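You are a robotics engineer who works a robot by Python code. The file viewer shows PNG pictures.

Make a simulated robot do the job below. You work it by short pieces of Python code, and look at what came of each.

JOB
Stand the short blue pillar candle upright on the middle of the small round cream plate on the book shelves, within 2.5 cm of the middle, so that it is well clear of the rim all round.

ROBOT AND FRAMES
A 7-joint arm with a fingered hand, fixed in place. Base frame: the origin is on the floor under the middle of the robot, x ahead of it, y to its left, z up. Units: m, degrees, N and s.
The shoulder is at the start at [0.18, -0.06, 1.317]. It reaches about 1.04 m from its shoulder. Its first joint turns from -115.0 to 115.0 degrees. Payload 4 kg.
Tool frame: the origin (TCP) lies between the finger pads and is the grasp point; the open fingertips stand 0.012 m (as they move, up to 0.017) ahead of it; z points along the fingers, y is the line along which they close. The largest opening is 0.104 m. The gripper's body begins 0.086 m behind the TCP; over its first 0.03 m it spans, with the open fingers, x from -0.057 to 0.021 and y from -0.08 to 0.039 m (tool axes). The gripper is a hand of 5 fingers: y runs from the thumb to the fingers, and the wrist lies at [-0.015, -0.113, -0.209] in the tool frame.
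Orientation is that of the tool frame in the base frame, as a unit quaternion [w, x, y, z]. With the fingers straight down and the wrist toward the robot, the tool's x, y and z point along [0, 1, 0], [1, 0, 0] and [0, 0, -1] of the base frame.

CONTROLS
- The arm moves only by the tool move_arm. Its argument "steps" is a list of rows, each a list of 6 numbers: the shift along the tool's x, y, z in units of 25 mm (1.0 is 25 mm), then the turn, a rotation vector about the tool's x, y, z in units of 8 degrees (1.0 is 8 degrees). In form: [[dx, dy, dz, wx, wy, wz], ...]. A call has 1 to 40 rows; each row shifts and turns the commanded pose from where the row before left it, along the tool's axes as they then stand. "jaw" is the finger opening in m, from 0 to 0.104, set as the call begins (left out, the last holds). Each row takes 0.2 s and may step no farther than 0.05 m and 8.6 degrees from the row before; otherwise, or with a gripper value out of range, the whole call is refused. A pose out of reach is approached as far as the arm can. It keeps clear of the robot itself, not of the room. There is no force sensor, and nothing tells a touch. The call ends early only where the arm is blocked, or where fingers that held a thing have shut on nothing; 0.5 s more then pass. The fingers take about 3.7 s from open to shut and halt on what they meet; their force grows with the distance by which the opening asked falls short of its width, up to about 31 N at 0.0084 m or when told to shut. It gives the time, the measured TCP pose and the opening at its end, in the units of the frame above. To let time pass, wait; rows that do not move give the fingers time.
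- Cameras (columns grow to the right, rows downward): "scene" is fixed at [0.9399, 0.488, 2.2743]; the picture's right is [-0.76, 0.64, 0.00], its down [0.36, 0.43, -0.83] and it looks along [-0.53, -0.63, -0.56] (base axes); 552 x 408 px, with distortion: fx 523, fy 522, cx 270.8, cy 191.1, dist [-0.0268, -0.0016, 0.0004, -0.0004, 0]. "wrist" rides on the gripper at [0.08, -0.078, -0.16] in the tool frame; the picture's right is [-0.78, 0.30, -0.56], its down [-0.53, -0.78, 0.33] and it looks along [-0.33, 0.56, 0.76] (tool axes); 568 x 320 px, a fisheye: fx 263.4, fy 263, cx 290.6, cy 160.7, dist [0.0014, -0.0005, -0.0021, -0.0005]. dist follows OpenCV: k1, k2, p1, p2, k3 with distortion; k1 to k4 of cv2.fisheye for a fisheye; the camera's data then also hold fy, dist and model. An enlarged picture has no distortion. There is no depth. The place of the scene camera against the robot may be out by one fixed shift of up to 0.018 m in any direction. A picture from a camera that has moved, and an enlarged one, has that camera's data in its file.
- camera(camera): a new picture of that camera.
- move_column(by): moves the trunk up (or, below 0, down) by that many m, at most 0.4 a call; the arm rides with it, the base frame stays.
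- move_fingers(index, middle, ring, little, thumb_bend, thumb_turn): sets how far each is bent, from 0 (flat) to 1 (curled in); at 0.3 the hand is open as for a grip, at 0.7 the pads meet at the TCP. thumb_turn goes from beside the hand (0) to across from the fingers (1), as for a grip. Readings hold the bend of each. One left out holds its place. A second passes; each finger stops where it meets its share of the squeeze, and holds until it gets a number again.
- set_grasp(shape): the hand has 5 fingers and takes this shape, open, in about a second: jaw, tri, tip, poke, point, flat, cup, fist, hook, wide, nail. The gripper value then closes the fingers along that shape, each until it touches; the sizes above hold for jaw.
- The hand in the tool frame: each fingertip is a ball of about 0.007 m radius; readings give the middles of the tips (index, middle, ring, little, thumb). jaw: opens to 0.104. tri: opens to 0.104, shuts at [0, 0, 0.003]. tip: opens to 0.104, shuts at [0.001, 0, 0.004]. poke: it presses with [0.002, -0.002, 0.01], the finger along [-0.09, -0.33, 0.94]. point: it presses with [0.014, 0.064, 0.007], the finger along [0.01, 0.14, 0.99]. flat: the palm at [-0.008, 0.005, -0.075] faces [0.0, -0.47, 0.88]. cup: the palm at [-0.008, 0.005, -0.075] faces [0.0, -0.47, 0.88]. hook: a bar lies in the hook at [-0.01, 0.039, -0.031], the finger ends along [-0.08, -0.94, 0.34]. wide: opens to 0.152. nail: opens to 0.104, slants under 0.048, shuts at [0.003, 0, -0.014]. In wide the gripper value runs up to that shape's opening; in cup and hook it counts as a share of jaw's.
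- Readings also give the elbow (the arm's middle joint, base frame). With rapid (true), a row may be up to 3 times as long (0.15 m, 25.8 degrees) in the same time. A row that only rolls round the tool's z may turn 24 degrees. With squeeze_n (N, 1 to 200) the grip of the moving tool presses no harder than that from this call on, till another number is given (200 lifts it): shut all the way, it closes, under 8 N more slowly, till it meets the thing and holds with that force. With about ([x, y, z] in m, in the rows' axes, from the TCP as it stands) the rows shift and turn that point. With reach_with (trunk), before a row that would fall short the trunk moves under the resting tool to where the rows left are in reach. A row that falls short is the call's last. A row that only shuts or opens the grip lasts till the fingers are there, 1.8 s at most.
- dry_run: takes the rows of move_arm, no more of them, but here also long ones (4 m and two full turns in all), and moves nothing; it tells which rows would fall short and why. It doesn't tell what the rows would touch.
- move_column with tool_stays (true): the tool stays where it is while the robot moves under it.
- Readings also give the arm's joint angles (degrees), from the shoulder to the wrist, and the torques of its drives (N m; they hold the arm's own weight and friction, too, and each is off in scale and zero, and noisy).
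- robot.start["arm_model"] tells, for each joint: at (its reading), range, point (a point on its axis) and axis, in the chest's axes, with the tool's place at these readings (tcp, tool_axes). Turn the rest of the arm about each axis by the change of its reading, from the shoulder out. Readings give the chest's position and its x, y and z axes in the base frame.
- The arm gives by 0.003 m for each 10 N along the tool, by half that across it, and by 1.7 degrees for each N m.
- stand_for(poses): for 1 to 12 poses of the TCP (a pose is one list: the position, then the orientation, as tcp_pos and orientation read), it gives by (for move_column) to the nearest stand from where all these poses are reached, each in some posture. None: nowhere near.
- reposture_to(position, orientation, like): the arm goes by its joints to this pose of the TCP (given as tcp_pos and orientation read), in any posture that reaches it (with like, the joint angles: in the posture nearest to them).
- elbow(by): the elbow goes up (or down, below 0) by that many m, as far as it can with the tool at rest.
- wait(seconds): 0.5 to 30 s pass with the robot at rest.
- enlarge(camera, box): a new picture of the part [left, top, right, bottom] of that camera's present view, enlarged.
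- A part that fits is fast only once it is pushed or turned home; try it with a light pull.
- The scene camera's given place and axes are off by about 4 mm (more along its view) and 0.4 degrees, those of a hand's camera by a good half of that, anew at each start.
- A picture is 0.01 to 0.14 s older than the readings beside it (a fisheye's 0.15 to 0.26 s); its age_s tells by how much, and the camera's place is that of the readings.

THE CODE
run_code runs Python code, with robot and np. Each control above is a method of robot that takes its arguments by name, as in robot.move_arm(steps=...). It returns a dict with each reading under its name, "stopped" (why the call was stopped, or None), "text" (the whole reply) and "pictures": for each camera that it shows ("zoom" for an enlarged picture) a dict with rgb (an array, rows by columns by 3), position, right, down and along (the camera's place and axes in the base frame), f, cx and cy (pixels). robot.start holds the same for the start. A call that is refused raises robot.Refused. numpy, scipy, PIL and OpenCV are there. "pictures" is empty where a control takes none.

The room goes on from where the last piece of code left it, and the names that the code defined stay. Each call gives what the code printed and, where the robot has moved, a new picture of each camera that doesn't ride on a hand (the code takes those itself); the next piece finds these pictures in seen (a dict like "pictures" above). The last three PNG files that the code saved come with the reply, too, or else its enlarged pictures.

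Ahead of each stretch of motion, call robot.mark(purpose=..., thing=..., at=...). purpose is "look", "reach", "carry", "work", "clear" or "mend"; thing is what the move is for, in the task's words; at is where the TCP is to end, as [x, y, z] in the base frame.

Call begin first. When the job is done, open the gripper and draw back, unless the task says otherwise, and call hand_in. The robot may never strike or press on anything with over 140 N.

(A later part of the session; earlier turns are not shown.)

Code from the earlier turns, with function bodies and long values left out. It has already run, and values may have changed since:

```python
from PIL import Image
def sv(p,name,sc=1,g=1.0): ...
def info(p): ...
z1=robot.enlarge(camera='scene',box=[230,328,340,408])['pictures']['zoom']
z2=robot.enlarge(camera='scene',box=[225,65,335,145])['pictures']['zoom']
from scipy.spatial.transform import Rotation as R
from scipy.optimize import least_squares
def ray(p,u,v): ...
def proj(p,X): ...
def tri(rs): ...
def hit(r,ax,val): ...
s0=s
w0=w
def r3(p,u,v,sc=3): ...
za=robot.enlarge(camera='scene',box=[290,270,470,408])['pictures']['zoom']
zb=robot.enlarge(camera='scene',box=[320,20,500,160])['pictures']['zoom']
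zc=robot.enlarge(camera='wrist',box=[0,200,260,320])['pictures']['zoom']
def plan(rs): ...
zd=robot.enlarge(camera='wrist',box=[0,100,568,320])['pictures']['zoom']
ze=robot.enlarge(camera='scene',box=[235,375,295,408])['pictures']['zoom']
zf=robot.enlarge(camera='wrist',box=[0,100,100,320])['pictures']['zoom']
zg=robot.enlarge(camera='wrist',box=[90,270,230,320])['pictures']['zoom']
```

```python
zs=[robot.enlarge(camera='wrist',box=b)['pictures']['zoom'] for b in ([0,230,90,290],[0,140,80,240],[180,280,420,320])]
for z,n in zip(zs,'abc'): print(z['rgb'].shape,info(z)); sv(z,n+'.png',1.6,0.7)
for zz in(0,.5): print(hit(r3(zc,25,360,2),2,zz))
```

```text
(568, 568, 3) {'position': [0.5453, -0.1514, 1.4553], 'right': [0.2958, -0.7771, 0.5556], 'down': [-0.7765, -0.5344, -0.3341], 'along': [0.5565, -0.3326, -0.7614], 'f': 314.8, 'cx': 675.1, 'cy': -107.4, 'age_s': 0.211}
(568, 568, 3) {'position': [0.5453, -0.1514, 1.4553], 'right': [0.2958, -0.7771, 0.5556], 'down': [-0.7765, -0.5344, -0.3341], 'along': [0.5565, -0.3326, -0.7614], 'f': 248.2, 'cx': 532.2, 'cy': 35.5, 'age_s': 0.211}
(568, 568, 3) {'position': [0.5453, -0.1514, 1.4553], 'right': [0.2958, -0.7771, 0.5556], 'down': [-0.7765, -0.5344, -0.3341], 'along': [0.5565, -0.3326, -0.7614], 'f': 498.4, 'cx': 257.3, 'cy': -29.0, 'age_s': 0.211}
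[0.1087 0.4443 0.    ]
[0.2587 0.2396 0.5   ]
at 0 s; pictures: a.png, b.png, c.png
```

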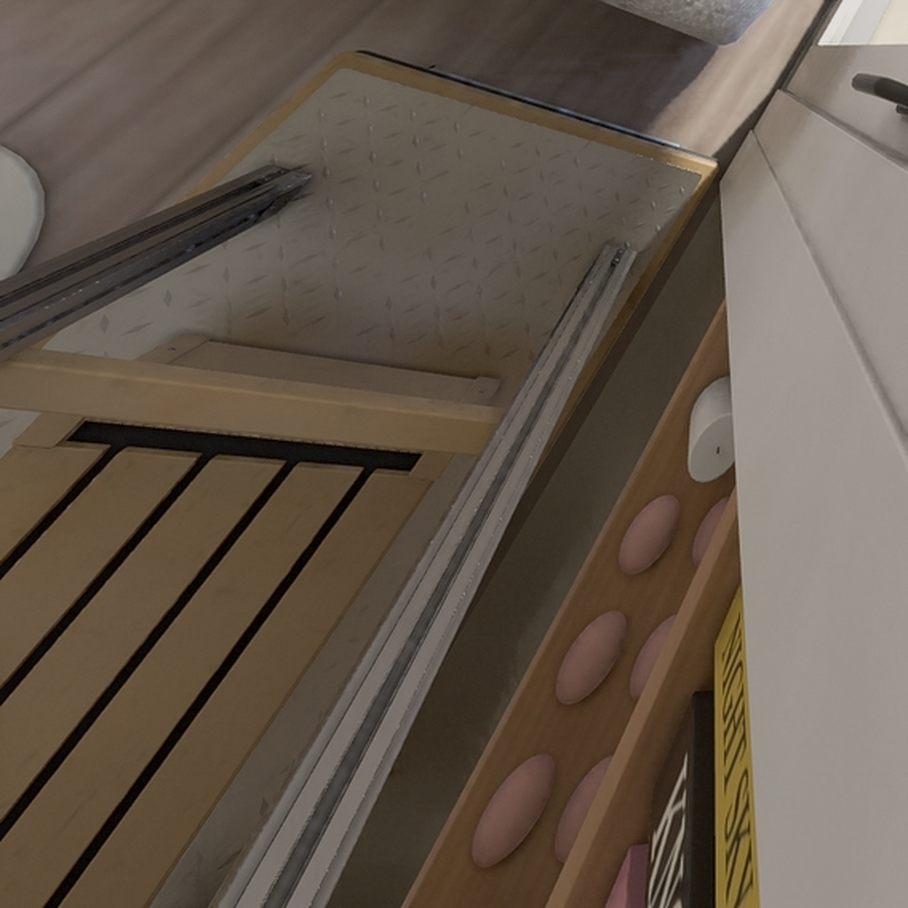

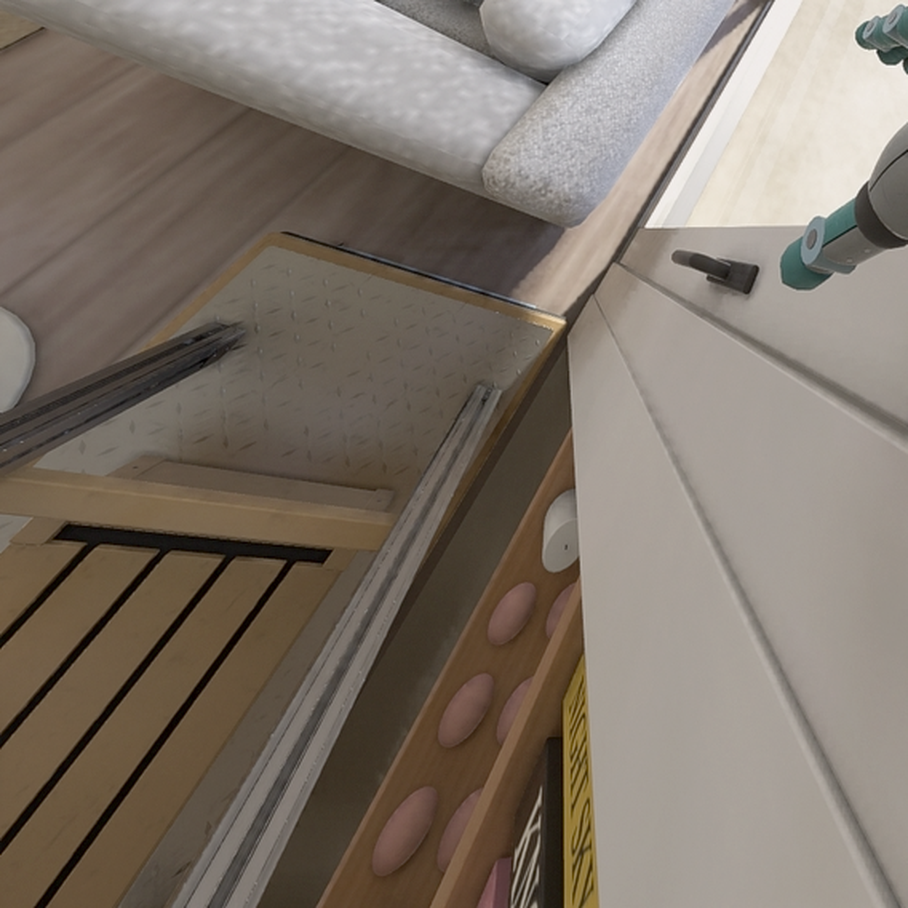

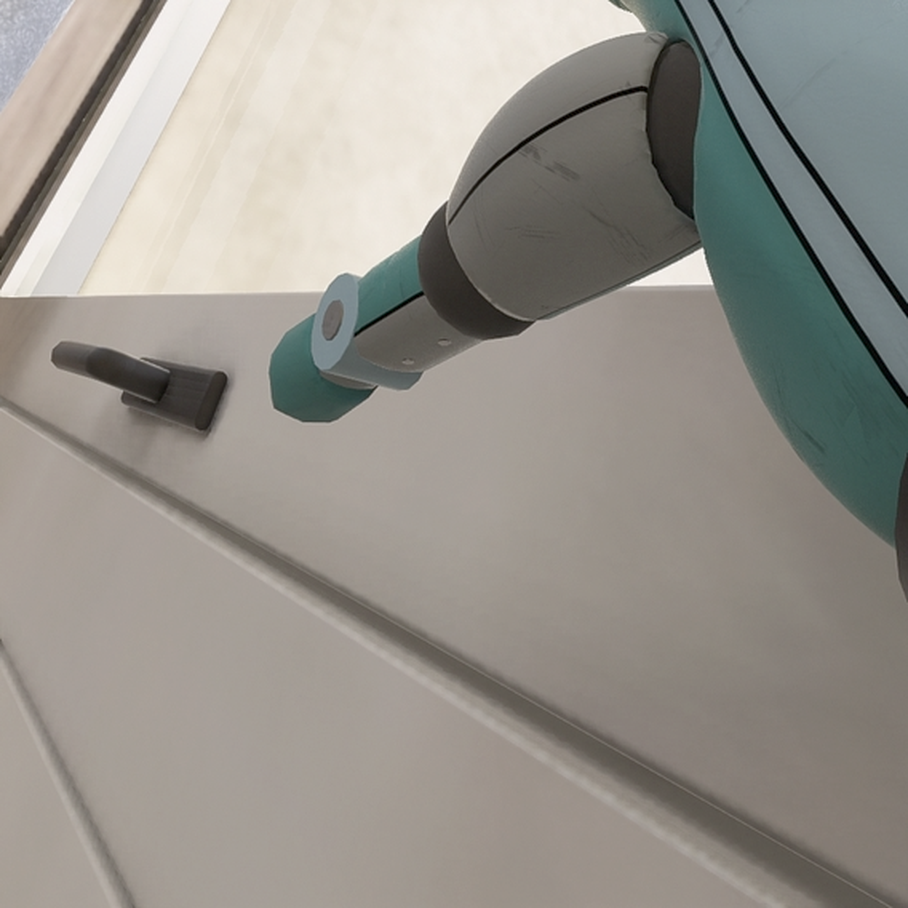

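```python
am=robot.start['arm_model']
Q0=np.array(am['at']);PT=np.array(am['point']);AX=np.array(am['axis']);AX/=np.linalg.norm(AX,axis=1)[:,None];RG=np.array(am['range'])
T0=np.array(am['tcp']);R0=np.array(am['tool_axes']).T
chest=np.array(robot.start['chest position'])
def fk(q,ch=None):
    ch=chest if ch is None else ch
    Rm=np.eye(3);t=np.zeros(3);pts=[]
    for i in range(7):
        pts.append(Rm@PT[i]+t+ch)
        Ri=R.from_rotvec(AX[i]*np.radians(q[i]-Q0[i])).as_matrix()
        t=t+Rm@(PT[i]-Ri@PT[i]);Rm=Rm@Ri
    return Rm@T0+t+ch,Rm@R0,np.array(pts)
def ik(p,Rt,q0,ch=None,w=1e-4):
    def f(q):
        a,b,_=fk(q,ch)
        return np.r_[a-p,0.3*R.from_matrix(b@Rt.T).as_rotvec(),w*np.radians(q-q0)]
    r=least_squares(f,np.clip(q0,RG[:,0]+.01,RG[:,1]-.01),bounds=(RG[:,0],RG[:,1]))
    return r.x,np.linalg.norm(r.fun[:6])
def q2R(q): return R.from_quat([q[1],q[2],q[3],q[0]]).as_matrix()
def R2q(M): q=R.from_matrix(M).as_quat(); return [float(q[3]),float(q[0]),float(q[1]),float(q[2])]
def side(yaw,pitch=0,roll=0):
    # yaw: heading of tool z in plan (deg), pitch: fingers down
    z=np.array([np.cos(np.radians(yaw)),np.sin(np.radians(yaw)),0]);x=np.array([0,0,1.]);y=np.cross(z,x)
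    return np.c_[x,y,z]@R.from_euler('y',-pitch,degrees=True).as_matrix()@R.from_euler('z',roll,degrees=True).as_matrix()
print(fk(Q0)[2])
# top shelf
for y in(-.32,-.33,-.34):
    a=hit(r3(z2,828,398,1.5),1,y);print(y,a,hit(r3(zb,686,335,2),1,y),'back corner',hit(r3(zb,241,183,2),2,a[2]),'plate',hit(r3(z2,345,280,1.5),2,a[2]+.02))
print('sh3 edge',hit(r3(z1,162,330,1.5),2,0.91),hit(r3(zc,700,920,2),2,0.91))
print('rail top',hit(r3(zb,385,480,2),1,-.23))
for p,yaw in (([0.3,-0.15,1.75],-90),([0.3,-0.2,1.75],-90),([0.25,-0.25,1.75],-80),([0.13,-0.45,1.74],-90),([0.28,-0.42,1.73],-65)):
    q,e=ik(np.array(p),side(yaw),Q0);print(p,yaw,q.round(0),round(e,4),fk(q)[2][[3,5]].round(2).tolist())
```

```text
[[ 0.1803 -0.0596  1.2166]
 [ 0.1802 -0.0596  1.3166]
 [ 0.1906 -0.0632  1.4433]
 [ 0.2494 -0.0916  1.7356]
 [ 0.3485 -0.1498  1.682 ]
 [ 0.5079 -0.2452  1.5063]
 [ 0.5501 -0.2452  1.4504]]
-0.32 [ 0.0483 -0.32    1.6946] [-0.3668 -0.32    1.6962] back corner [-0.3699 -0.6235  1.6946] plate [ 0.1394 -0.4624  1.7146]
-0.33 [ 0.0372 -0.33    1.6874] [-0.3829 -0.33    1.689 ] back corner [-0.3861 -0.6372  1.6874] plate [ 0.1291 -0.4746  1.7074]
-0.34 [ 0.0262 -0.34    1.6803] [-0.3991 -0.34    1.6819] back corner [-0.4023 -0.651   1.6803] plate [ 0.1188 -0.4867  1.7003]
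sh3 edge [ 0.3259 -0.3339  0.91  ] [ 0.2281 -0.3216  0.91  ]
rail top [-0.0152 -0.23    1.7498]
[0.3, -0.15, 1.75] -90 [  46.  -18.   39.  110.  105. -115.    8.] 0.1307 [[0.13, 0.03, 1.73], [0.5, -0.03, 1.73]]
[0.3, -0.2, 1.75] -90 [  43.  -18.   32.  111.  103. -115.    7.] 0.0969 [[0.12, 0.02, 1.73], [0.49, -0.06, 1.73]]
[0.25, -0.25, 1.75] -80 [  25.  -18.   14.  113.   98. -115.    7.] 0.1262 [[0.1, -0.01, 1.73], [0.47, -0.09, 1.74]]
[0.13, -0.45, 1.74] -90 [ 65. -18.   0. 116.  87. -71.   9.] 0.0779 [[0.14, 0.02, 1.73], [0.3, -0.32, 1.72]]
[0.28, -0.42, 1.73] -65 [ 39. -18.   0. 119.  86. -74.  12.] 0.0974 [[0.11, -0.0, 1.73], [0.4, -0.24, 1.7]]
at 0 s; pictures: none, as the robot has not moved
```

```python
from scipy.spatial.transform import Slerp
rng=np.random.default_rng(0)
def allik(p,Rt,n=25,ch=None):
    out=[]
    for i in range(n):
        q,e=ik(np.array(p),Rt,rng.uniform(RG[:,0],RG[:,1])*.8,ch)
        if e<1e-3: out.append(q)
    return sorted(out,key=lambda q:q[0])
for p,yaw in (([0.13,-0.47,1.75],-90),([0.3,-0.2,1.78],-90)):
    print(p)
    for q in allik(p,side(yaw)): print('  ',q.round(0),fk(q)[2][3].round(2))
cmd=[np.array(robot.start['tcp_pos']),q2R(robot.start['orientation'])]
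def rows_for(poses,start=None):
    p,M=cmd if start is None else start;rows=[]
    for p2,M2 in poses:
        rows.append(np.r_[M.T@(p2-p)/.025,np.degrees(R.from_matrix(M.T@M2).as_rotvec())/8].tolist());p,M=p2,M2
    return rows
def line(a,b,dp=.03,da=6):
    n=int(np.ceil(max(np.linalg.norm(b[0]-a[0])/dp,np.degrees(R.from_matrix(a[1].T@b[1]).magnitude())/da,1)))
    S=Slerp([0,1],R.from_matrix([a[1],b[1]]))
    return [(a[0]+(b[0]-a[0])*t,S(t).as_matrix()) for t in np.arange(1,n+1)/n]
P=line(cmd,(np.array([0.35,-0.2,1.78]),side(-80)))
r=robot.dry_run(steps=rows_for(P));print(len(P),r)
```

```text
[0.13, -0.47, 1.75]
   [ -25.   47. -147.  120.   23.   10.   91.] [0.45 0.04 1.63]
   [ -22.   48. -147.  120.   35.   11.   79.] [0.46 0.03 1.63]
   [ -10.   54. -147.  120. -113.  -21. -128.] [ 0.5  -0.02  1.59]
   [ -10.   54. -147.  120.   67.   21.   52.] [ 0.5  -0.02  1.59]
[0.3, -0.2, 1.78]
   [-102.   48. -143.  113.  119.  -85.  -17.] [0.14 0.23 1.62]
   [ -85.   58. -146.  113.  132.  -70.  -28.] [0.23 0.28 1.57]
   [ -82.   59. -146.  113.  135.  -67.  -30.] [0.25 0.28 1.56]
   [ -81.   60. -147.  113.  -44.   67.  149.] [0.25 0.28 1.56]
   [ -81.   60. -147.  113.  136.  -67.  -31.] [0.26 0.28 1.56]
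   [ -81.   60. -147.  113.  -44.   66.  149.] [0.26 0.28 1.56]
   [ -81.   60. -147.  113.  -44.   66.  149.] [0.26 0.28 1.56]
   [ -81.   60. -147.  113.  -43.   66.  149.] [0.26 0.28 1.56]
   [ -81.   60. -147.  113.  137.  -66.  -31.] [0.26 0.28 1.56]
   [ -81.   60. -147.  113.  -43.   66.  148.] [0.26 0.28 1.56]
29 {'stopped': None, 'text': 'would fall short: row 8, 9, 10, 11, 12 (row 8: joint 4 at its end (1 is at the shoulder); short by 0.017 m and 5.0 degrees; another posture of the arm reaches the last pose; with reach_with the robot looks for a place from which the rows are in reach)\nfingertips at the last pose, as now bent (base frame): [[0.293, -0.213, 1.788], [0.293, -0.214, 1.771], [0.292, -0.211, 1.754], [0.29, -0.191, 1.739], [0.408, -0.192, 1.782]]', 'would fall short': 'row 8, 9, 10, 11, 12 (row 8: joint 4 at its end (1 is at the shoulder); short by 0.017 m and 5.0 degrees; another posture of the arm reaches the last pose; with reach_with the robot looks for a place from which the rows are in reach)', 'fingertips at the last pose, as now bent (base frame)': [[0.293, -0.213, 1.788], [0.293, -0.214, 1.771], [0.292, -0.211, 1.754], [0.29, -0.191, 1.739], [0.408, -0.192, 1.782]], 'pictures': {}}
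at 0 s; pictures: scene
```

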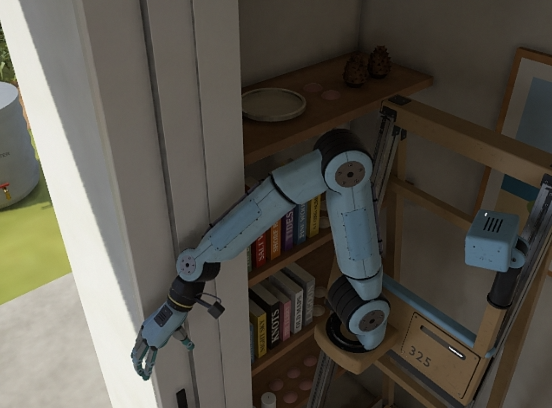

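```python
def rot(a,th):
    K=np.array([[0,-a[2],a[1]],[a[2],0,-a[0]],[-a[1],a[0],0]]);return np.eye(3)+np.sin(th)*K+(1-np.cos(th))*K@K
def fkJ(q,ch):
    Rm=np.eye(3);t=np.zeros(3);pts=[];axs=[]
    for i in range(7):
        pts.append(Rm@PT[i]+t+ch);axs.append(Rm@AX[i])
        Ri=rot(AX[i],np.radians(q[i]-Q0[i]));t=t+Rm@(PT[i]-Ri@PT[i]);Rm=Rm@Ri
    p=Rm@T0+t+ch;pts=np.array(pts);axs=np.array(axs)
    return p,Rm@R0,pts,np.r_[np.cross(axs,p-pts).T,axs.T]
def fk(q,ch=None): return fkJ(q,chest if ch is None else ch)[:3]
def ik2(p,Rt,q,ch,it=60,center=0.0):
    q=np.array(q,float);W=np.array([1,1,1,.3,.3,.3])
    for k in range(it):
        a,b,_,J=fkJ(q,ch);e=np.r_[p-a,R.from_matrix(Rt@b.T).as_rotvec()]*W;J=J*W[:,None]
        if np.linalg.norm(e)<1e-4 and (center==0 or k>it-8): break
        Ji=J.T@np.linalg.inv(J@J.T+1e-4*np.eye(6));dq=Ji@e
        if center and k<it-8:
            g=np.exp(-(q-RG[:,0])/15)-np.exp(-(RG[:,1]-q)/15);n=np.linalg.svd(J)[2][-1];dq=dq+center*n*(n@g)
        dq*=min(1,.3/(np.abs(dq).max()+1e-9));q=np.clip(q+np.degrees(dq),RG[:,0],RG[:,1])
    a,b,_,J=fkJ(q,ch)
    return q,np.linalg.norm(np.r_[p-a,R.from_matrix(Rt@b.T).as_rotvec()]*W)
def marg(q): return np.minimum(q-RG[:,0],RG[:,1]-q).min()
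def sols(p,Rt,ch,n=20):
    out=[]
    for i in range(n):
        q,e=ik2(np.array(p),Rt,rng.uniform(RG[:,0],RG[:,1])*.8,ch,80,.3)
        if e<1e-3 and all(np.abs(q-o).max()>25 for o in out): out.append(q)
    return sorted(out,key=lambda q:-marg(q))
for dz in(0,-.12,-.22):
    ch=chest+np.array([-.145*dz,0,dz])
    for p,yaw,pit in (([0.13,-0.47,1.75],-90,15),([0.28,-0.48,1.74],-65,15),([0.25,-0.22,1.78],-70,15)):
        print(dz,p,yaw)
        for q in sols(p,side(yaw,pit),ch)[:5]: print('    ',q.round(0),round(marg(q)),fk(q,ch)[2][[3,5]].round(2).tolist())
print(side(-90,15))
```

```text
0 [0.13, -0.47, 1.75] -90
0 [0.28, -0.48, 1.74] -65
     [ -30.   48. -147.  113.   52.   34.   55.] 0 [[0.44, 0.07, 1.63], [0.3, -0.25, 1.78]]
0 [0.25, -0.22, 1.78] -70
-0.12 [0.13, -0.47, 1.75] -90
-0.12 [0.28, -0.48, 1.74] -65
-0.12 [0.25, -0.22, 1.78] -70
-0.22 [0.13, -0.47, 1.75] -90
     [ 66. -13.  -9.  63. -57.  71. 121.] 5 [[0.18, -0.01, 1.52], [0.24, -0.26, 1.79]]
     [  -8.   25. -145.   63.   17.   58.   84.] 2 [[0.37, -0.06, 1.49], [0.24, -0.26, 1.79]]
     [  11.   31. -147.   63. -139.  -64. -108.] 0 [[0.4, -0.12, 1.48], [0.24, -0.26, 1.79]]
-0.22 [0.28, -0.48, 1.74] -65
     [ 54. -15.  -7.  67. -49.  63. 117.] 3 [[0.17, -0.01, 1.52], [0.3, -0.25, 1.78]]
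     [ 42. -15. -13.  67. 126. -66. -61.] 3 [[0.15, -0.02, 1.52], [0.3, -0.25, 1.78]]
     [ 26. -17. -21.  67. -63.  70. 122.] 1 [[0.13, -0.03, 1.51], [0.3, -0.25, 1.78]]
     [ -24.   27. -146.   67.   30.   57.   74.] 1 [[0.37, -0.01, 1.49], [0.3, -0.25, 1.78]]
-0.22 [0.25, -0.22, 1.78] -70
[[ 0.     -1.      0.    ]
 [-0.2588 -0.     -0.9659]
 [ 0.9659  0.     -0.2588]]
at 0 s; pictures: none, as the robot has not moved
```

```python
from PIL import ImageDraw
zh=robot.enlarge(camera='scene',box=[90,235,280,385])['pictures']['zoom']
WR=np.array([-0.015,-0.113,-0.209]);HA=R0.T@AX[6];print('hand axis in tool',HA)
def chain(pts,rs,n=3):
    o=[]
    for i in range(len(pts)-1):
        for t in np.linspace(0,1,n,endpoint=False): o.append(np.r_[np.array(pts[i])*(1-t)+np.array(pts[i+1])*t,rs[i]*(1-t)+rs[i+1]*t])
    o.append(np.r_[pts[-1],rs[-1]]);return o
def handS(op=0.104):
    g=op/2+.007;S=[np.r_[WR,.052]]
    S+=chain([WR+HA*.04,WR+HA*.09],[.04,.036],2)
    for x in(-.036,-.002): S+=chain([[x*.7-.005,-.05,-.125],[x,.0,-.072]],[.023,.02],3)
    for x,dz in((.008,0),(-.011,0),(-.029,-.003),(-.046,-.02)):
        S+=chain([[x,.012,-.072],[x,.02+g*.55,-.045+dz/2],[x,g+.006,-.018+dz],[x,g,.004+dz]],[.012,.011,.01,.008],2)
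    S+=chain([[-.003,-.045,-.1],[0,-.058,-.05],[0,-.02-g*.75,-.022],[0,-g,.002]],[.02,.014,.011,.009],3)
    S+=[np.r_[.084,-.086,-.17,.027],np.r_[.045,-.09,-.175,.015]]
    return np.array(S)
def overlay(p,name,pose=None,sc=2,g=.7,op=.104,extra=None):
    sv(p,name,sc,g);im=Image.open(name);d=ImageDraw.Draw(im)
    if pose is not None:
        S=handS(op);X=S[:,:3]@pose[1].T+pose[0];uv=(proj(p,X)+.5)*sc-.5;dep=(X-p['position'])@p['along']
        for (u,v),r in zip(uv,S[:,3]*p['f']/dep*sc):
            if r>0: d.ellipse([u-r,v-r,u+r,v+r],outline='red')
    for L in extra or []:
        uv=(proj(p,np.array(L))+.5)*sc-.5;d.line([tuple(x) for x in uv],fill='lime')
    im.save(name)
sv(zh,'a.png',2,.7);overlay(zh,'b.png',cmd)
```

```text
hand axis in tool [0.     0.6018 0.7986]
at 0 s; pictures: a.png, b.png
```

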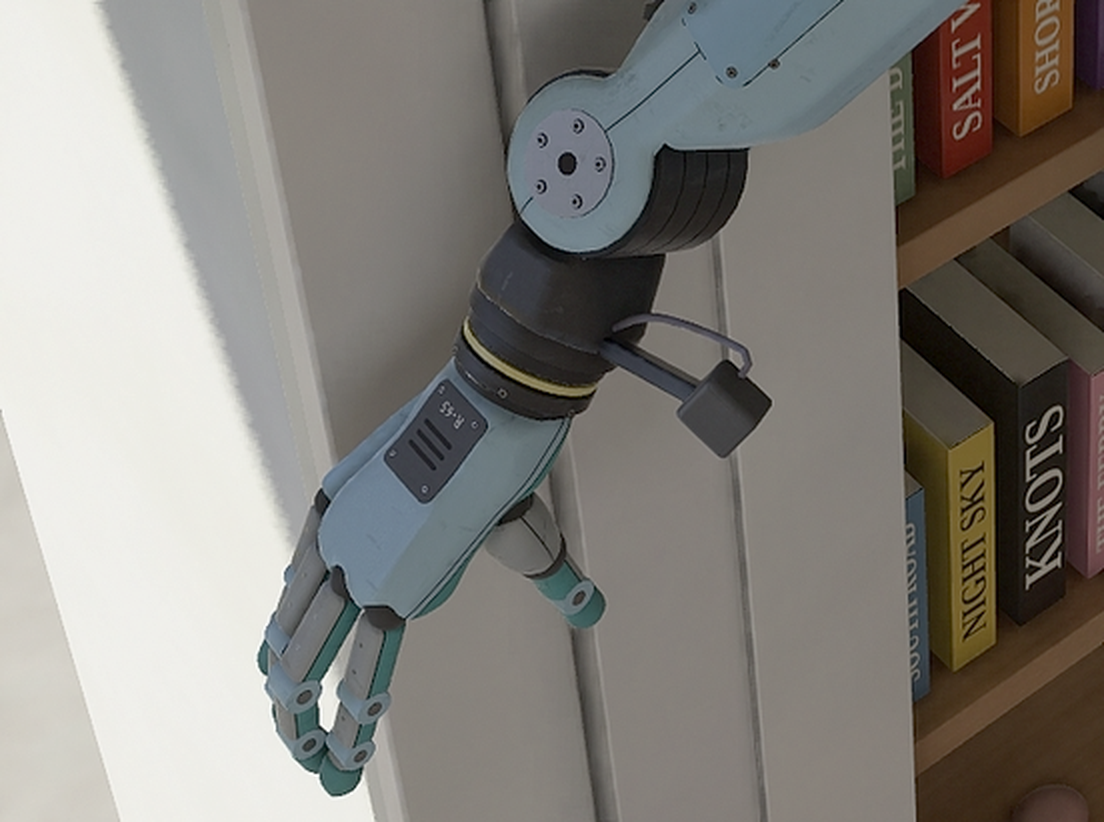

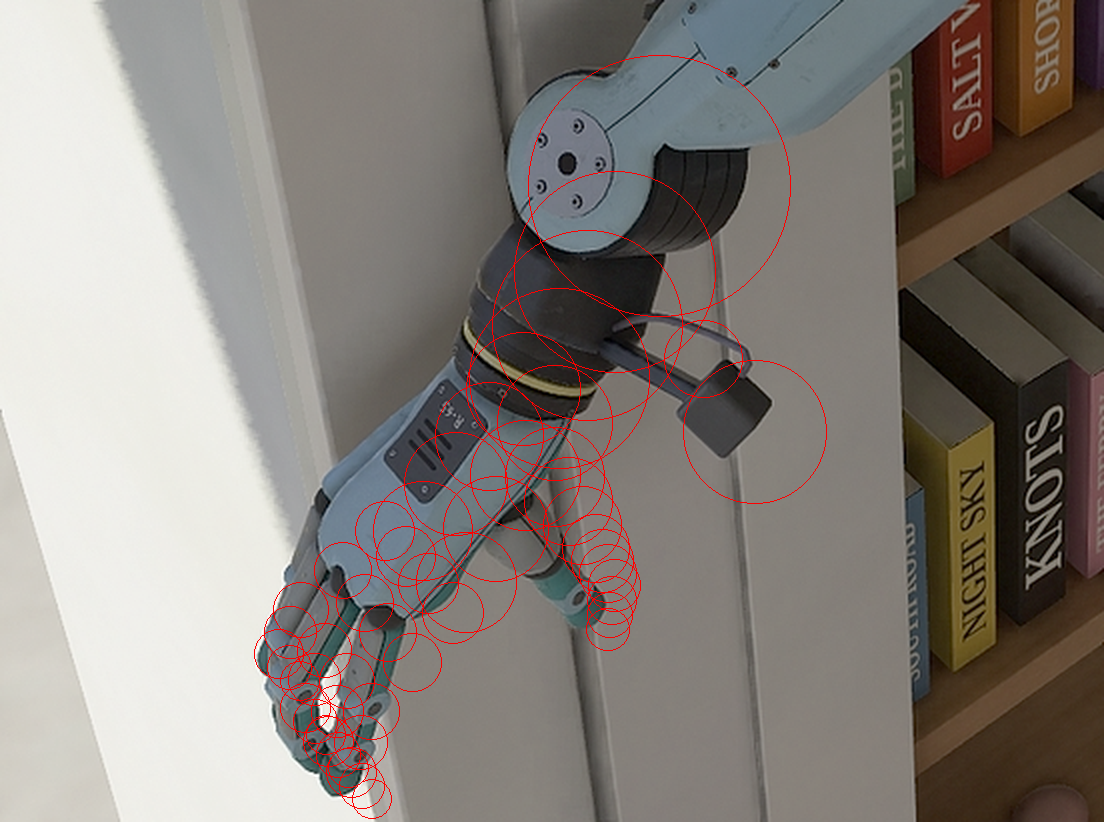

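```python
BOX={'wall':([0.335,-2,0],[3,-0.305,3]),'shelves':([-1,-2,0],[0.4,-0.32,1.70]),'upper':([-1,-2,2.04],[0.4,-0.32,3]),'back':([-1,-2,0],[1,-0.62,3]),'frame':([-.2,-.245,1.4],[0.02,.245,1.765])}
def sdbox(X,b):
    c=(np.array(b[0])+b[1])/2;h=(np.array(b[1])-b[0])/2;d=np.abs(X-c)-h
    return np.linalg.norm(np.maximum(d,0),axis=1)+np.minimum(d.max(1),0)
HS=handS()
def spheres(q,ch=None,H=None):
    H=HS if H is None else H
    p,M,pts=fk(q,ch);S=np.c_[H[:,:3]@M.T+p,H[:,3]]
    return np.r_[S,chain([pts[1],pts[3],pts[4],pts[5]*.75+pts[4]*.25,pts[5]],[.06,.07,.055,.045,.045],3)]
def clear(q,ch=None,H=None):
    S=spheres(q,ch,H);return {k:round(float((sdbox(S[:,:3],b)-S[:,3]).min()),3) for k,b in BOX.items()}
print(clear(Q0))
for p,yaw,pit,rl in (([0.27,-0.26,1.83],-105,30,0),([0.25,-0.27,1.83],-100,35,0),([0.25,-0.27,1.82],-100,45,0)):
    print(p,yaw,pit)
    M=side(yaw,pit,rl);print(' cam',np.array(p)+M@[.08,-.078,-.16],M@[-.33,.56,.76])
    for q in sols(p,M,chest)[:5]: print('    ',q.round(0),round(marg(q)),fk(q)[2][[3,5]].round(2).tolist(),clear(q))
```

```text
{'wall': 0.008, 'shelves': 0.075, 'upper': 0.311, 'back': 0.323, 'frame': 0.12}
[0.27, -0.26, 1.83] -105 30
 cam [ 0.3709 -0.185   1.9793] [-0.6686 -0.3314 -0.6658]
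     [ -61.   40. -144.   82.  -34.   94.  121.] 3 [[0.32, 0.15, 1.66], [0.43, -0.11, 1.92]] {'wall': 0.02, 'shelves': 0.127, 'upper': 0.122, 'back': 0.334, 'frame': 0.121}
[0.25, -0.27, 1.83] -100 35
 cam [ 0.3416 -0.1997  1.9873] [-0.6267 -0.3294 -0.7062]
[0.25, -0.27, 1.82] -100 45
 cam [ 0.3366 -0.2278  1.9897] [-0.6043 -0.2022 -0.7707]
     [ -68.   32. -146.   77.  146. -103.  -69.] 1 [[0.28, 0.11, 1.69], [0.39, -0.13, 1.96]] {'wall': 0.027, 'shelves': 0.116, 'upper': 0.076, 'back': 0.329, 'frame': 0.121}
at 0 s; pictures: none, as the robot has not moved
```

```python
CP=np.array([.08,-.078,-.16]);Mstart=q2R(robot.start['orientation'])
CA=Mstart.T@np.c_[w0['right'],w0['down'],w0['along']];CP=Mstart.T@(w0['position']-np.array(robot.start['tcp_pos']))
relu=lambda x:np.maximum(x,0)
def colres(q,m,ch=None,H=None):
    S=spheres(q,ch,H);return np.array([relu(m-(sdbox(S[:,:3],b)-S[:,3])).max() for b in BOX.values()])
def f(q):
    p,M,pts=fk(q);c=p+M@CP;d=(M@CA).T@(np.array([.22,-.47,1.72])-c);d/=np.linalg.norm(d)
    return np.r_[20*relu(1.88-c[2]),20*relu((c[0]-.338)-.2*(c[1]+.32)),3*(d-np.array([-.15,-.3,.94])),relu(RG[:,0]+12-q)/5,relu(q-RG[:,1]+12)/5,30*colres(q,.05),np.radians(q-Q0)*np.array([1,1,.6,1,.5,.5,.4])*.15]
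res=[]
for i in range(10):
    r=least_squares(f,Q0+rng.normal(0,35,7));res.append((r.cost,r.x))
for c,q in sorted(res,key=lambda a:a[0])[:6]:
    p,M,pts=fk(q);print(round(c,3),q.round(0),'tcp',p.round(2),'cam',(p+M@CP).round(2),'wr',pts[5].round(2),'el',pts[3].round(2),'x',M[:,0].round(2),'z',M[:,2].round(2),clear(q))
```

```text
0.069 [ -64.   42. -135.   70.  -23.   83. -130.] tcp [ 0.39 -0.21  1.91] cam [ 0.4  -0.01  1.91] wr [ 0.51 -0.    1.93] el [0.32 0.17 1.65] x [-0.88  0.45 -0.15] z [-0.47 -0.79  0.4 ] {'wall': 0.05, 'shelves': 0.165, 'upper': 0.145, 'back': 0.365, 'frame': 0.121}
0.078 [ -77.   23.  135.   69.   50.  103. -106.] tcp [-0.02 -0.2   1.85] cam [-0.01 -0.01  1.88] wr [-0.08 -0.01  1.97] el [0.18 0.08 1.72] x [ 0.48  0.52 -0.71] z [-0.23 -0.71 -0.67] {'wall': 0.23, 'shelves': 0.167, 'upper': 0.141, 'back': 0.365, 'frame': 0.05}
0.351 [  61.   -7.  -14.   68.  -15.   73. -110.] tcp [ 0.19 -0.54  1.8 ] cam [ 0.18 -0.35  1.86] wr [ 0.24 -0.36  1.96] el [ 0.17 -0.06  1.74] x [-0.55  0.58 -0.6 ] z [-0.54 -0.79 -0.29] {'wall': 0.045, 'shelves': 0.044, 'upper': 0.033, 'back': 0.049, 'frame': 0.076}
0.482 [  72.   -8.   18.   19.  -23.  105. -156.] tcp [ 0.23 -0.28  2.05] cam [ 0.14 -0.11  2.07] wr [ 0.22 -0.05  2.12] el [ 0.18 -0.03  1.74] x [-0.96 -0.05 -0.26] z [ 0.   -0.98  0.2 ] {'wall': 0.044, 'shelves': 0.2, 'upper': 0.041, 'back': 0.317, 'frame': 0.095}
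0.511 [  57.   -8.   56.   63.  -73.  104. -137.] tcp [ 0.47 -0.23  1.94] cam [ 0.39 -0.05  1.98] wr [0.49 0.01 1.97] el [ 0.19 -0.01  1.74] x [-0.95  0.    0.3 ] z [ 0.11 -0.93  0.34] {'wall': 0.044, 'shelves': 0.192, 'upper': 0.136, 'back': 0.359, 'frame': 0.098}
0.513 [  60.   -8.   59.   62.  107. -104.   41.] tcp [ 0.47 -0.23  1.95] cam [ 0.39 -0.05  1.99] wr [0.49 0.01 1.97] el [ 0.19 -0.01  1.74] x [-0.95 -0.    0.32] z [ 0.11 -0.93  0.34] {'wall': 0.044, 'shelves': 0.197, 'upper': 0.135, 'back': 0.359, 'frame': 0.101}
at 0 s; pictures: none, as the robot has not moved
```

```python
pL=np.array([0.31,-0.21,1.81]);ML=side(-92,18)
for q in sols(pL,ML,chest,30)[:5]:
    print(q.round(0),round(marg(q)))
    for t in np.linspace(0,1,11):
        qq=Q0+(q-Q0)*t;p,M,pts=fk(qq);c=p+M@CP;d=np.array([.05,.6,.55])-c;d/=np.linalg.norm(d)
        print('   ',round(t,1),p.round(2),pts[5].round(2),clear(qq)['wall'],'ang left',np.degrees(np.arccos(d@M@CA[:,2])).round(0),'off line',np.linalg.norm(np.cross(p-pL,(cmd[0]-pL)/np.linalg.norm(cmd[0]-pL))).round(2))
for y in(.15,.2,.25):print(hit(ray(s0,493,225),1,y))
```

```text
[ -86.   45. -144.   95.  137.  -88.  -43.] 3
    0.0 [ 0.62 -0.23  1.3 ] [ 0.51 -0.25  1.51] 0.008 ang left 82.0 off line 0.0
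    0.1 [ 0.65 -0.3   1.3 ] [ 0.52 -0.27  1.5 ] -0.067 ang left 92.0 off line 0.07
    0.2 [ 0.66 -0.37  1.32] [ 0.54 -0.28  1.5 ] -0.143 ang left 101.0 off line 0.15
    0.3 [ 0.65 -0.44  1.35] [ 0.55 -0.29  1.51] -0.202 ang left 107.0 off line 0.21
    0.4 [ 0.64 -0.48  1.41] [ 0.57 -0.28  1.54] -0.238 ang left 111.0 off line 0.26
    0.5 [ 0.61 -0.49  1.49] [ 0.58 -0.27  1.57] -0.244 ang left 111.0 off line 0.28
    0.6 [ 0.57 -0.48  1.59] [ 0.58 -0.24  1.62] -0.22 ang left 107.0 off line 0.28
    0.7 [ 0.52 -0.43  1.67] [ 0.57 -0.2   1.68] -0.164 ang left 100.0 off line 0.24
    0.8 [ 0.46 -0.36  1.74] [ 0.55 -0.14  1.74] -0.085 ang left 91.0 off line 0.18
    0.9 [ 0.39 -0.29  1.79] [ 0.5  -0.08  1.8 ] 0.001 ang left 80.0 off line 0.09
    1.0 [ 0.31 -0.21  1.81] [ 0.43 -0.01  1.86] 0.082 ang left 70.0 off line 0.0
[ -79.   49. -146.   95.  -37.   84.  132.] 1
    0.0 [ 0.62 -0.23  1.3 ] [ 0.51 -0.25  1.51] 0.008 ang left 82.0 off line 0.0
    0.1 [ 0.61 -0.24  1.28] [ 0.52 -0.27  1.5 ] -0.018 ang left 74.0 off line 0.02
    0.2 [ 0.6  -0.26  1.27] [ 0.54 -0.29  1.5 ] -0.044 ang left 67.0 off line 0.05
    0.3 [ 0.58 -0.29  1.27] [ 0.55 -0.3   1.51] -0.075 ang left 63.0 off line 0.07
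    0.4 [ 0.56 -0.31  1.29] [ 0.56 -0.3   1.53] -0.105 ang left 60.0 off line 0.1
    0.5 [ 0.54 -0.34  1.33] [ 0.57 -0.29  1.57] -0.123 ang left 61.0 off line 0.12
    0.6 [ 0.53 -0.36  1.4 ] [ 0.57 -0.27  1.62] -0.127 ang left 62.0 off line 0.13
    0.7 [ 0.5  -0.36  1.49] [ 0.56 -0.22  1.68] -0.12 ang left 63.0 off line 0.13
    0.8 [ 0.46 -0.34  1.6 ] [ 0.54 -0.16  1.74] -0.081 ang left 65.0 off line 0.12
    0.9 [ 0.4  -0.29  1.71] [ 0.5  -0.09  1.81] -0.012 ang left 67.0 off line 0.08
    1.0 [ 0.31 -0.21  1.81] [ 0.43 -0.01  1.86] 0.082 ang left 70.0 off line 0.0
[0.0845 0.15   1.6471]
[0.2111 0.2    1.7399]
[0.3376 0.25   1.8327]
at 0 s; pictures: none, as the robot has not moved
```

```python
import time
from scipy.interpolate import CubicSpline
from scipy.sparse import lil_matrix
BOX['head']=([0.03,0.10,1.3],[0.14,0.21,1.71])
def optpath(qa,qb,N=12,m=.05,ch=None,H=None,init=None,extra=None,lim=8):
    ts=np.linspace(0,1,N+1);X0=(qa+(qb-qa)*ts[:,None]) if init is None else init
    cache={}
    def feat(q):
        k=q.tobytes()
        if k not in cache:
            p,M,pts=fk(q,ch)
            cache[k]=(np.r_[np.radians(q)*np.array([1,1,.6,1,.4,.5,.3]),5*p,3*pts[5],.6*M.ravel()],np.r_[25*colres(q,m,ch,H),relu(RG[:,0]+lim-q)/10,relu(q-RG[:,1]+lim)/10,extra(q) if extra else []])
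        return cache[k]
    def f(x):
        Q=np.r_[[qa],x.reshape(-1,7),[qb]];F=[feat(q) for q in Q];A=np.array([a for a,b in F])
        return np.r_[np.diff(A,axis=0).ravel(),1.5*np.diff(A,2,axis=0).ravel(),np.concatenate([b for a,b in F[1:-1]])]
    r=least_squares(f,X0[1:-1].ravel(),max_nfev=40)
    return np.r_[[qa],r.x.reshape(-1,7),[qb]],r.cost
def sample(Q,ch=None,dp=.03,da=6.5):
    cs=CubicSpline(np.linspace(0,1,len(Q)),Q);T=np.linspace(0,1,300);F=[fk(cs(t),ch) for t in T]
    s=np.r_[0,np.cumsum([max(np.linalg.norm(b[0]-a[0])/dp,np.degrees(R.from_matrix(a[1].T@b[1]).magnitude())/da) for a,b in zip(F[:-1],F[1:])])]
    n=int(np.ceil(s[-1]));tt=np.interp(np.linspace(0,s[-1],n+1)[1:],s,T)
    return [(fk(cs(t),ch)[0],R.from_matrix(fk(cs(t),ch)[1]).as_matrix()) for t in tt],cs(tt)
pL=np.array([0.32,-0.22,1.81]);ML=side(-98,18)
S=sols(pL,ML,chest,30);print([q.round(0) for q in S])
cands=[]
for q in S[:2]:
    t0=time.time();Q,c=optpath(Q0,q);P,QQ=sample(Q);cands.append((P,QQ));print('cost',c,len(P),time.time()-t0,clear(q))
    for qq in Q:
        p,M,pts=fk(qq);c=p+M@CP;d=np.array([.05,.6,.55])-c;d/=np.linalg.norm(d)
        print('   ',qq.round(0),p.round(2),pts[5].round(2),clear(qq)['wall'],np.degrees(np.arccos(d@M@CA[:,2])).round(0))
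    print(robot.dry_run(steps=rows_for(P[:40]))['text'])
```

```text
[array([ -72.,   48., -142.,   92.,  -37.,   87.,  133.])]
cost 1.8059843753903961 35 3.4311249256134033 {'wall': 0.066, 'shelves': 0.133, 'upper': 0.217, 'back': 0.381, 'frame': 0.121, 'head': 0.041}
    [ 19.   5. -11. 129.  55.  22. -77.] [ 0.62 -0.23  1.3 ] [ 0.51 -0.25  1.51] 0.008 82.0
    [  4.   3. -19. 124.  26.  27. -33.] [ 0.63 -0.19  1.33] [ 0.54 -0.21  1.55] 0.045 75.0
    [-10.   3. -28. 118.   4.  36.   5.] [ 0.64 -0.17  1.36] [ 0.57 -0.17  1.59] 0.052 69.0
    [-24.   3. -37. 111. -11.  49.  35.] [ 0.64 -0.16  1.39] [ 0.59 -0.14  1.63] 0.05 65.0
    [-38.   5. -47. 105. -19.  64.  58.] [ 0.63 -0.16  1.43] [ 0.61 -0.11  1.66] 0.049 62.0
    [-49.   8. -58.  99. -24.  77.  74.] [ 0.62 -0.17  1.47] [ 0.63 -0.08  1.69] 0.051 60.0
    [-59.  13. -71.  93. -26.  89.  86.] [ 0.6  -0.18  1.51] [ 0.64 -0.07  1.72] 0.051 58.0
    [-66.  20. -85.  90. -27.  97.  95.] [ 0.57 -0.19  1.56] [ 0.64 -0.05  1.74] 0.049 57.0
    [-70.  27. -98.  88. -28. 101. 101.] [ 0.54 -0.2   1.61] [ 0.62 -0.05  1.77] 0.05 56.0
    [ -71.   34. -111.   88.  -29.  101.  106.] [ 0.49 -0.21  1.66] [ 0.59 -0.05  1.79] 0.052 57.0
    [ -71.   40. -122.   89.  -31.   98.  113.] [ 0.44 -0.22  1.71] [ 0.56 -0.04  1.82] 0.058 58.0
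    [ -71.   45. -132.   90.  -34.   94.  121.] [ 0.38 -0.22  1.76] [ 0.51 -0.04  1.84] 0.068 62.0
    [ -72.   48. -142.   92.  -37.   87.  133.] [ 0.32 -0.22  1.81] [ 0.46 -0.03  1.86] 0.066 67.0
every row is in reach
fingertips at the last pose, as now bent (base frame): [[0.262, -0.216, 1.817], [0.261, -0.212, 1.8], [0.262, -0.203, 1.785], [0.268, -0.181, 1.777], [0.378, -0.23, 1.811]]
at 0 s; pictures: scene
```

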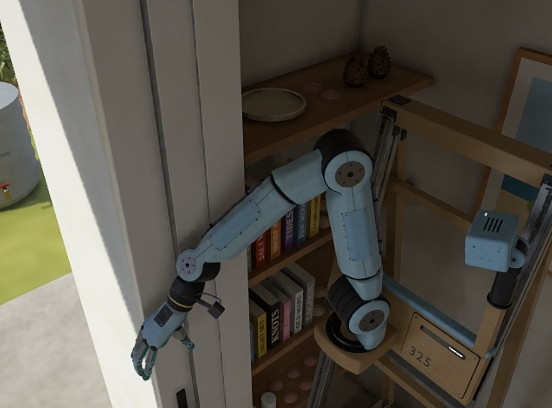

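```python
def go(P,**kw):
    global cmd,last,chest,qn
    r=robot.move_arm(steps=rows_for(P),**kw);last=r
    print(r['text'])
    chest=np.array(r['chest position']);qn=np.array(r['joint angles'])
    cmd=[P[-1][0],P[-1][1]]
    print('err',np.array(r['tcp_pos'])-cmd[0],np.degrees(R.from_matrix(q2R(r['orientation'])@cmd[1].T).as_rotvec()))
    return r
def wide(): return robot.enlarge(camera='wrist',box=[0,0,568,320])['pictures']['zoom']
P1,QQ1=cands[0]
robot.mark(purpose='reach',thing='short blue pillar candle',at=pL.tolist())
go(P1[:18]);print(QQ1[17].round(0))
w1=robot.camera(camera='wrist')['pictures']['wrist'];sv(w1,'a.png',2.5,.7)
v1=wide();sv(v1,'b.png',2,.7)
```

```text
clock: 5.0
tcp_pos: [0.5905, -0.1808, 1.5304]
orientation: [0.031, 0.986, -0.147, -0.069]
gripper_width: 0.1038
shape: jaw
bend: [0.3, 0.3, 0.3, 0.3, 0.3, 0.97]
fingertips: [[0.0059, 0.0578, 0.0036], [-0.0113, 0.0591, 0.0037], [-0.0283, 0.0586, 0.0006], [-0.0434, 0.0571, -0.0185], [-0.0008, -0.0592, 0.0021]]
joint angles: [-8.9, 5.6, -9.6, 91.3, -37.7, 101.0, 102.3]
joint torques: [-1.57, -14.17, 1.65, -10.17, -0.98, 0.46, 0.17]
elbow: [0.26, -0.0536, 1.7332]
joints allow a turn about the tool's z of: [30.0, -200.0]
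trunk travel left (down, up): [-0.852, 0.058]
chest position: [0.181, 0.0001, 1.3161]
chest axes: [[1.0, 0.0, -0.0006], [0.0, 1.0, 0.0002], [0.0006, -0.0002, 1.0]]
err [-0.      0.0011  0.0026] [0.2115 0.1552 0.1267]
[-62.  16. -77.  92. -26.  93.  90.]
at 5 s; pictures: scene, a.png, b.png
```

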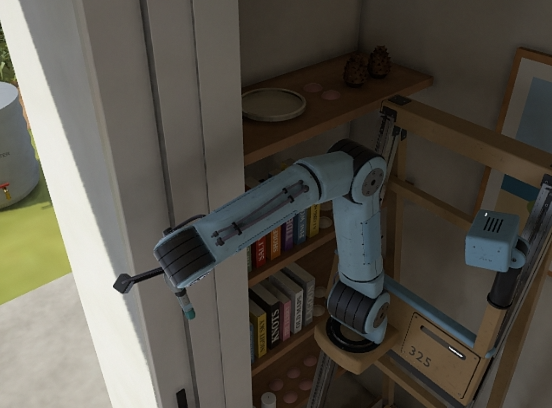

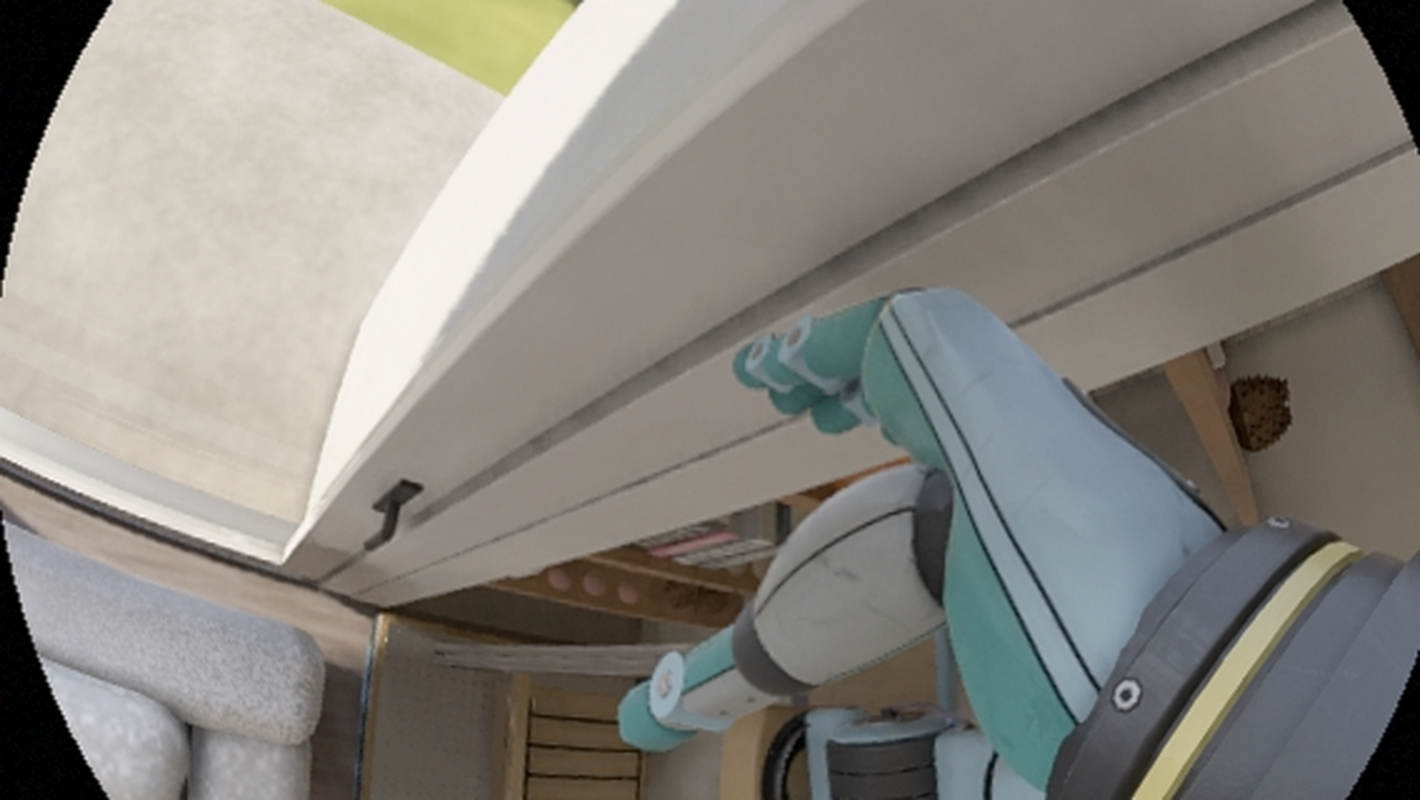

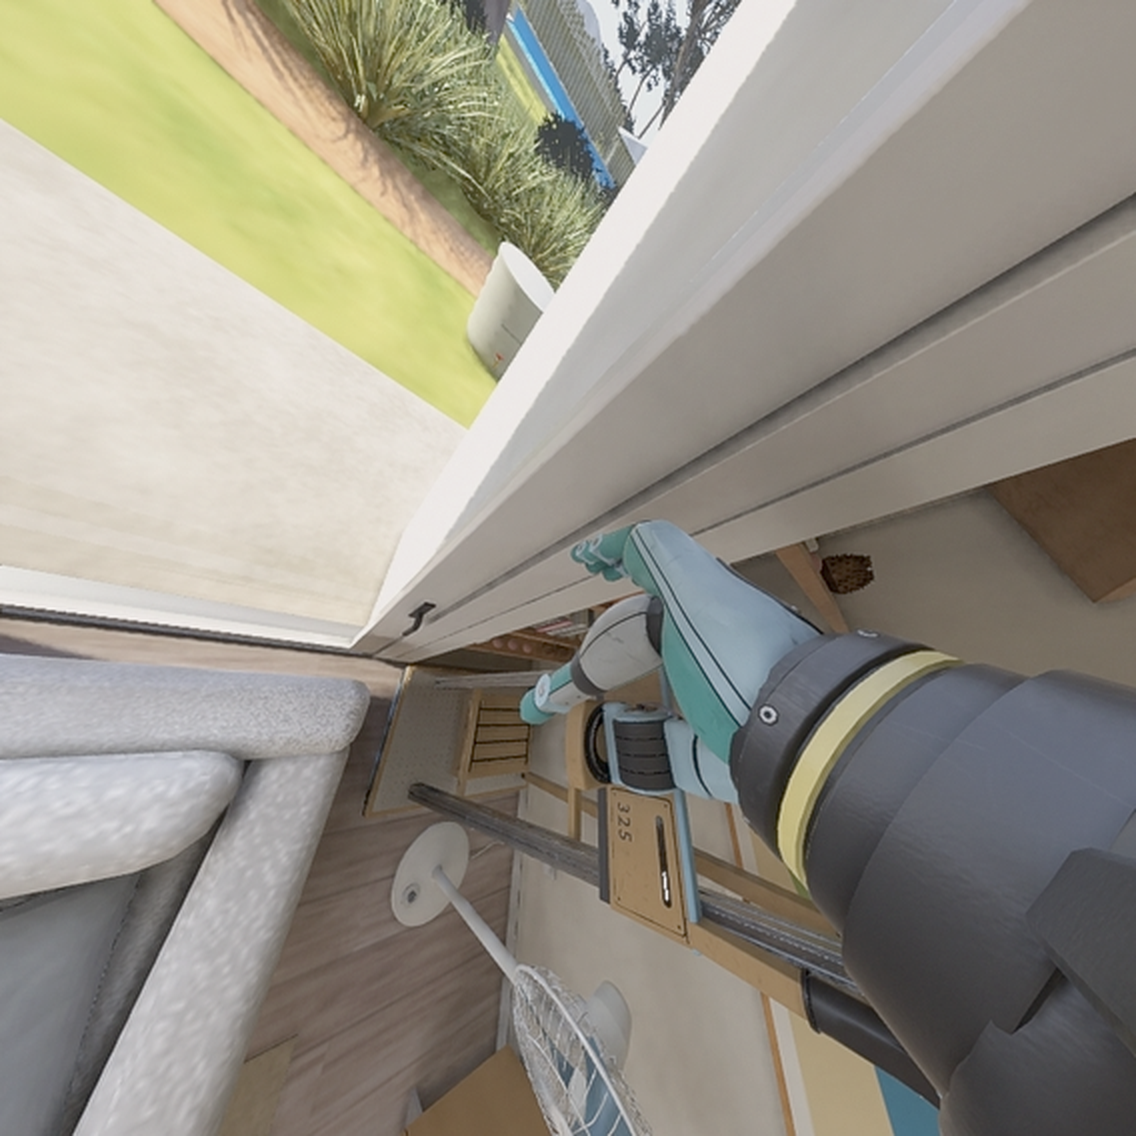

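```python
print(info(v1))
print('wall edge',plan([r3(z1,160,350,1.5),r3(v1,900,505,2)]),plan([r3(zc,843,1100,2),r3(v1,900,505,2)]))
print('upper shelf corner',hit(r3(v1,1096,602,2),0,-.385),hit(r3(v1,990,485,2),0,-.385))
print('fan',hit(r3(v1,437,873,2),2,0.03),hit(r3(v1,520,975,2),0,0.05))
print(robot.dry_run(steps=rows_for(P1[18:]))['text'])
z=robot.enlarge(camera='wrist',box=[440,110,540,220])['pictures']['zoom'];v1b=z;sv(z,'a.png',2,.7)
q=qn.copy()
for p,M in P1[18:]:
    q,e=ik2(p,M,q,chest,20,.05);print(q.round(0),round(e,4),fk(q)[2][3].round(2))
```

```text
{'position': [0.7143, -0.1241, 1.6703], 'right': [-0.7379, -0.0294, 0.6743], 'down': [-0.3329, 0.8849, -0.3258], 'along': [-0.5871, -0.4649, -0.6627], 'f': 132.4, 'cx': 283.8, 'cy': 283.8, 'age_s': 0.193}
wall edge [ 0.3477 -0.3065] [ 0.3277 -0.3164]
upper shelf corner [-0.385  -0.3388  2.0051] [-0.385  -0.6474  2.011 ]
fan [-0.0093  0.5558  0.03  ] [0.05   0.4958 0.7848]
every row is in reach
fingertips at the last pose, as now bent (base frame): [[0.262, -0.216, 1.817], [0.261, -0.212, 1.8], [0.262, -0.203, 1.785], [0.268, -0.181, 1.777], [0.378, -0.23, 1.811]]
[-10.   6. -11.  91. -39. 104. 107.] 0.0 [ 0.26 -0.05  1.73]
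[-11.   5. -12.  90. -41. 108. 112.] 0.0 [ 0.26 -0.05  1.74]
[-13.   5. -13.  89. -43. 112. 116.] 0.0 [ 0.25 -0.05  1.74]
[-14.   4. -14.  88. -45. 115. 120.] 0.0017 [ 0.25 -0.05  1.74]
[-17.   3. -17.  88. -47. 115. 125.] 0.0231 [ 0.24 -0.05  1.74]
[-21.   2. -20.  88. -49. 115. 129.] 0.0442 [ 0.24 -0.05  1.74]
[-24.   1. -23.  87. -52. 115. 133.] 0.0658 [ 0.23 -0.05  1.74]
[-25.   0. -23.  87. -54. 115. 138.] 0.0881 [ 0.22 -0.06  1.74]
[-23.  -1. -19.  87. -57. 115. 142.] 0.1099 [ 0.21 -0.06  1.74]
[-15.  -2. -11.  87. -60. 115. 145.] 0.1288 [ 0.2  -0.06  1.74]
[ -2.  -4.   2.  87. -62. 115. 149.] 0.1413 [ 0.19 -0.06  1.74]
[ 18.  -6.  20.  87. -64. 115. 151.] 0.1395 [ 0.18 -0.04  1.74]
[ 60. -14.  49.  89. -61. 115. 147.] 0.0706 [0.17 0.02 1.73]
[ 72. -18.  50.  91. -58. 115. 146.] 0.0408 [0.18 0.05 1.73]
[ 68. -18.  46.  91. -61. 115. 150.] 0.0523 [0.17 0.05 1.73]
[ 64. -18.  42.  92. -64. 115. 154.] 0.0648 [0.16 0.04 1.73]
[ 60. -18.  38.  93. -67. 115. 158.] 0.0784 [0.15 0.04 1.73]
at 5 s; pictures: scene, a.png
```

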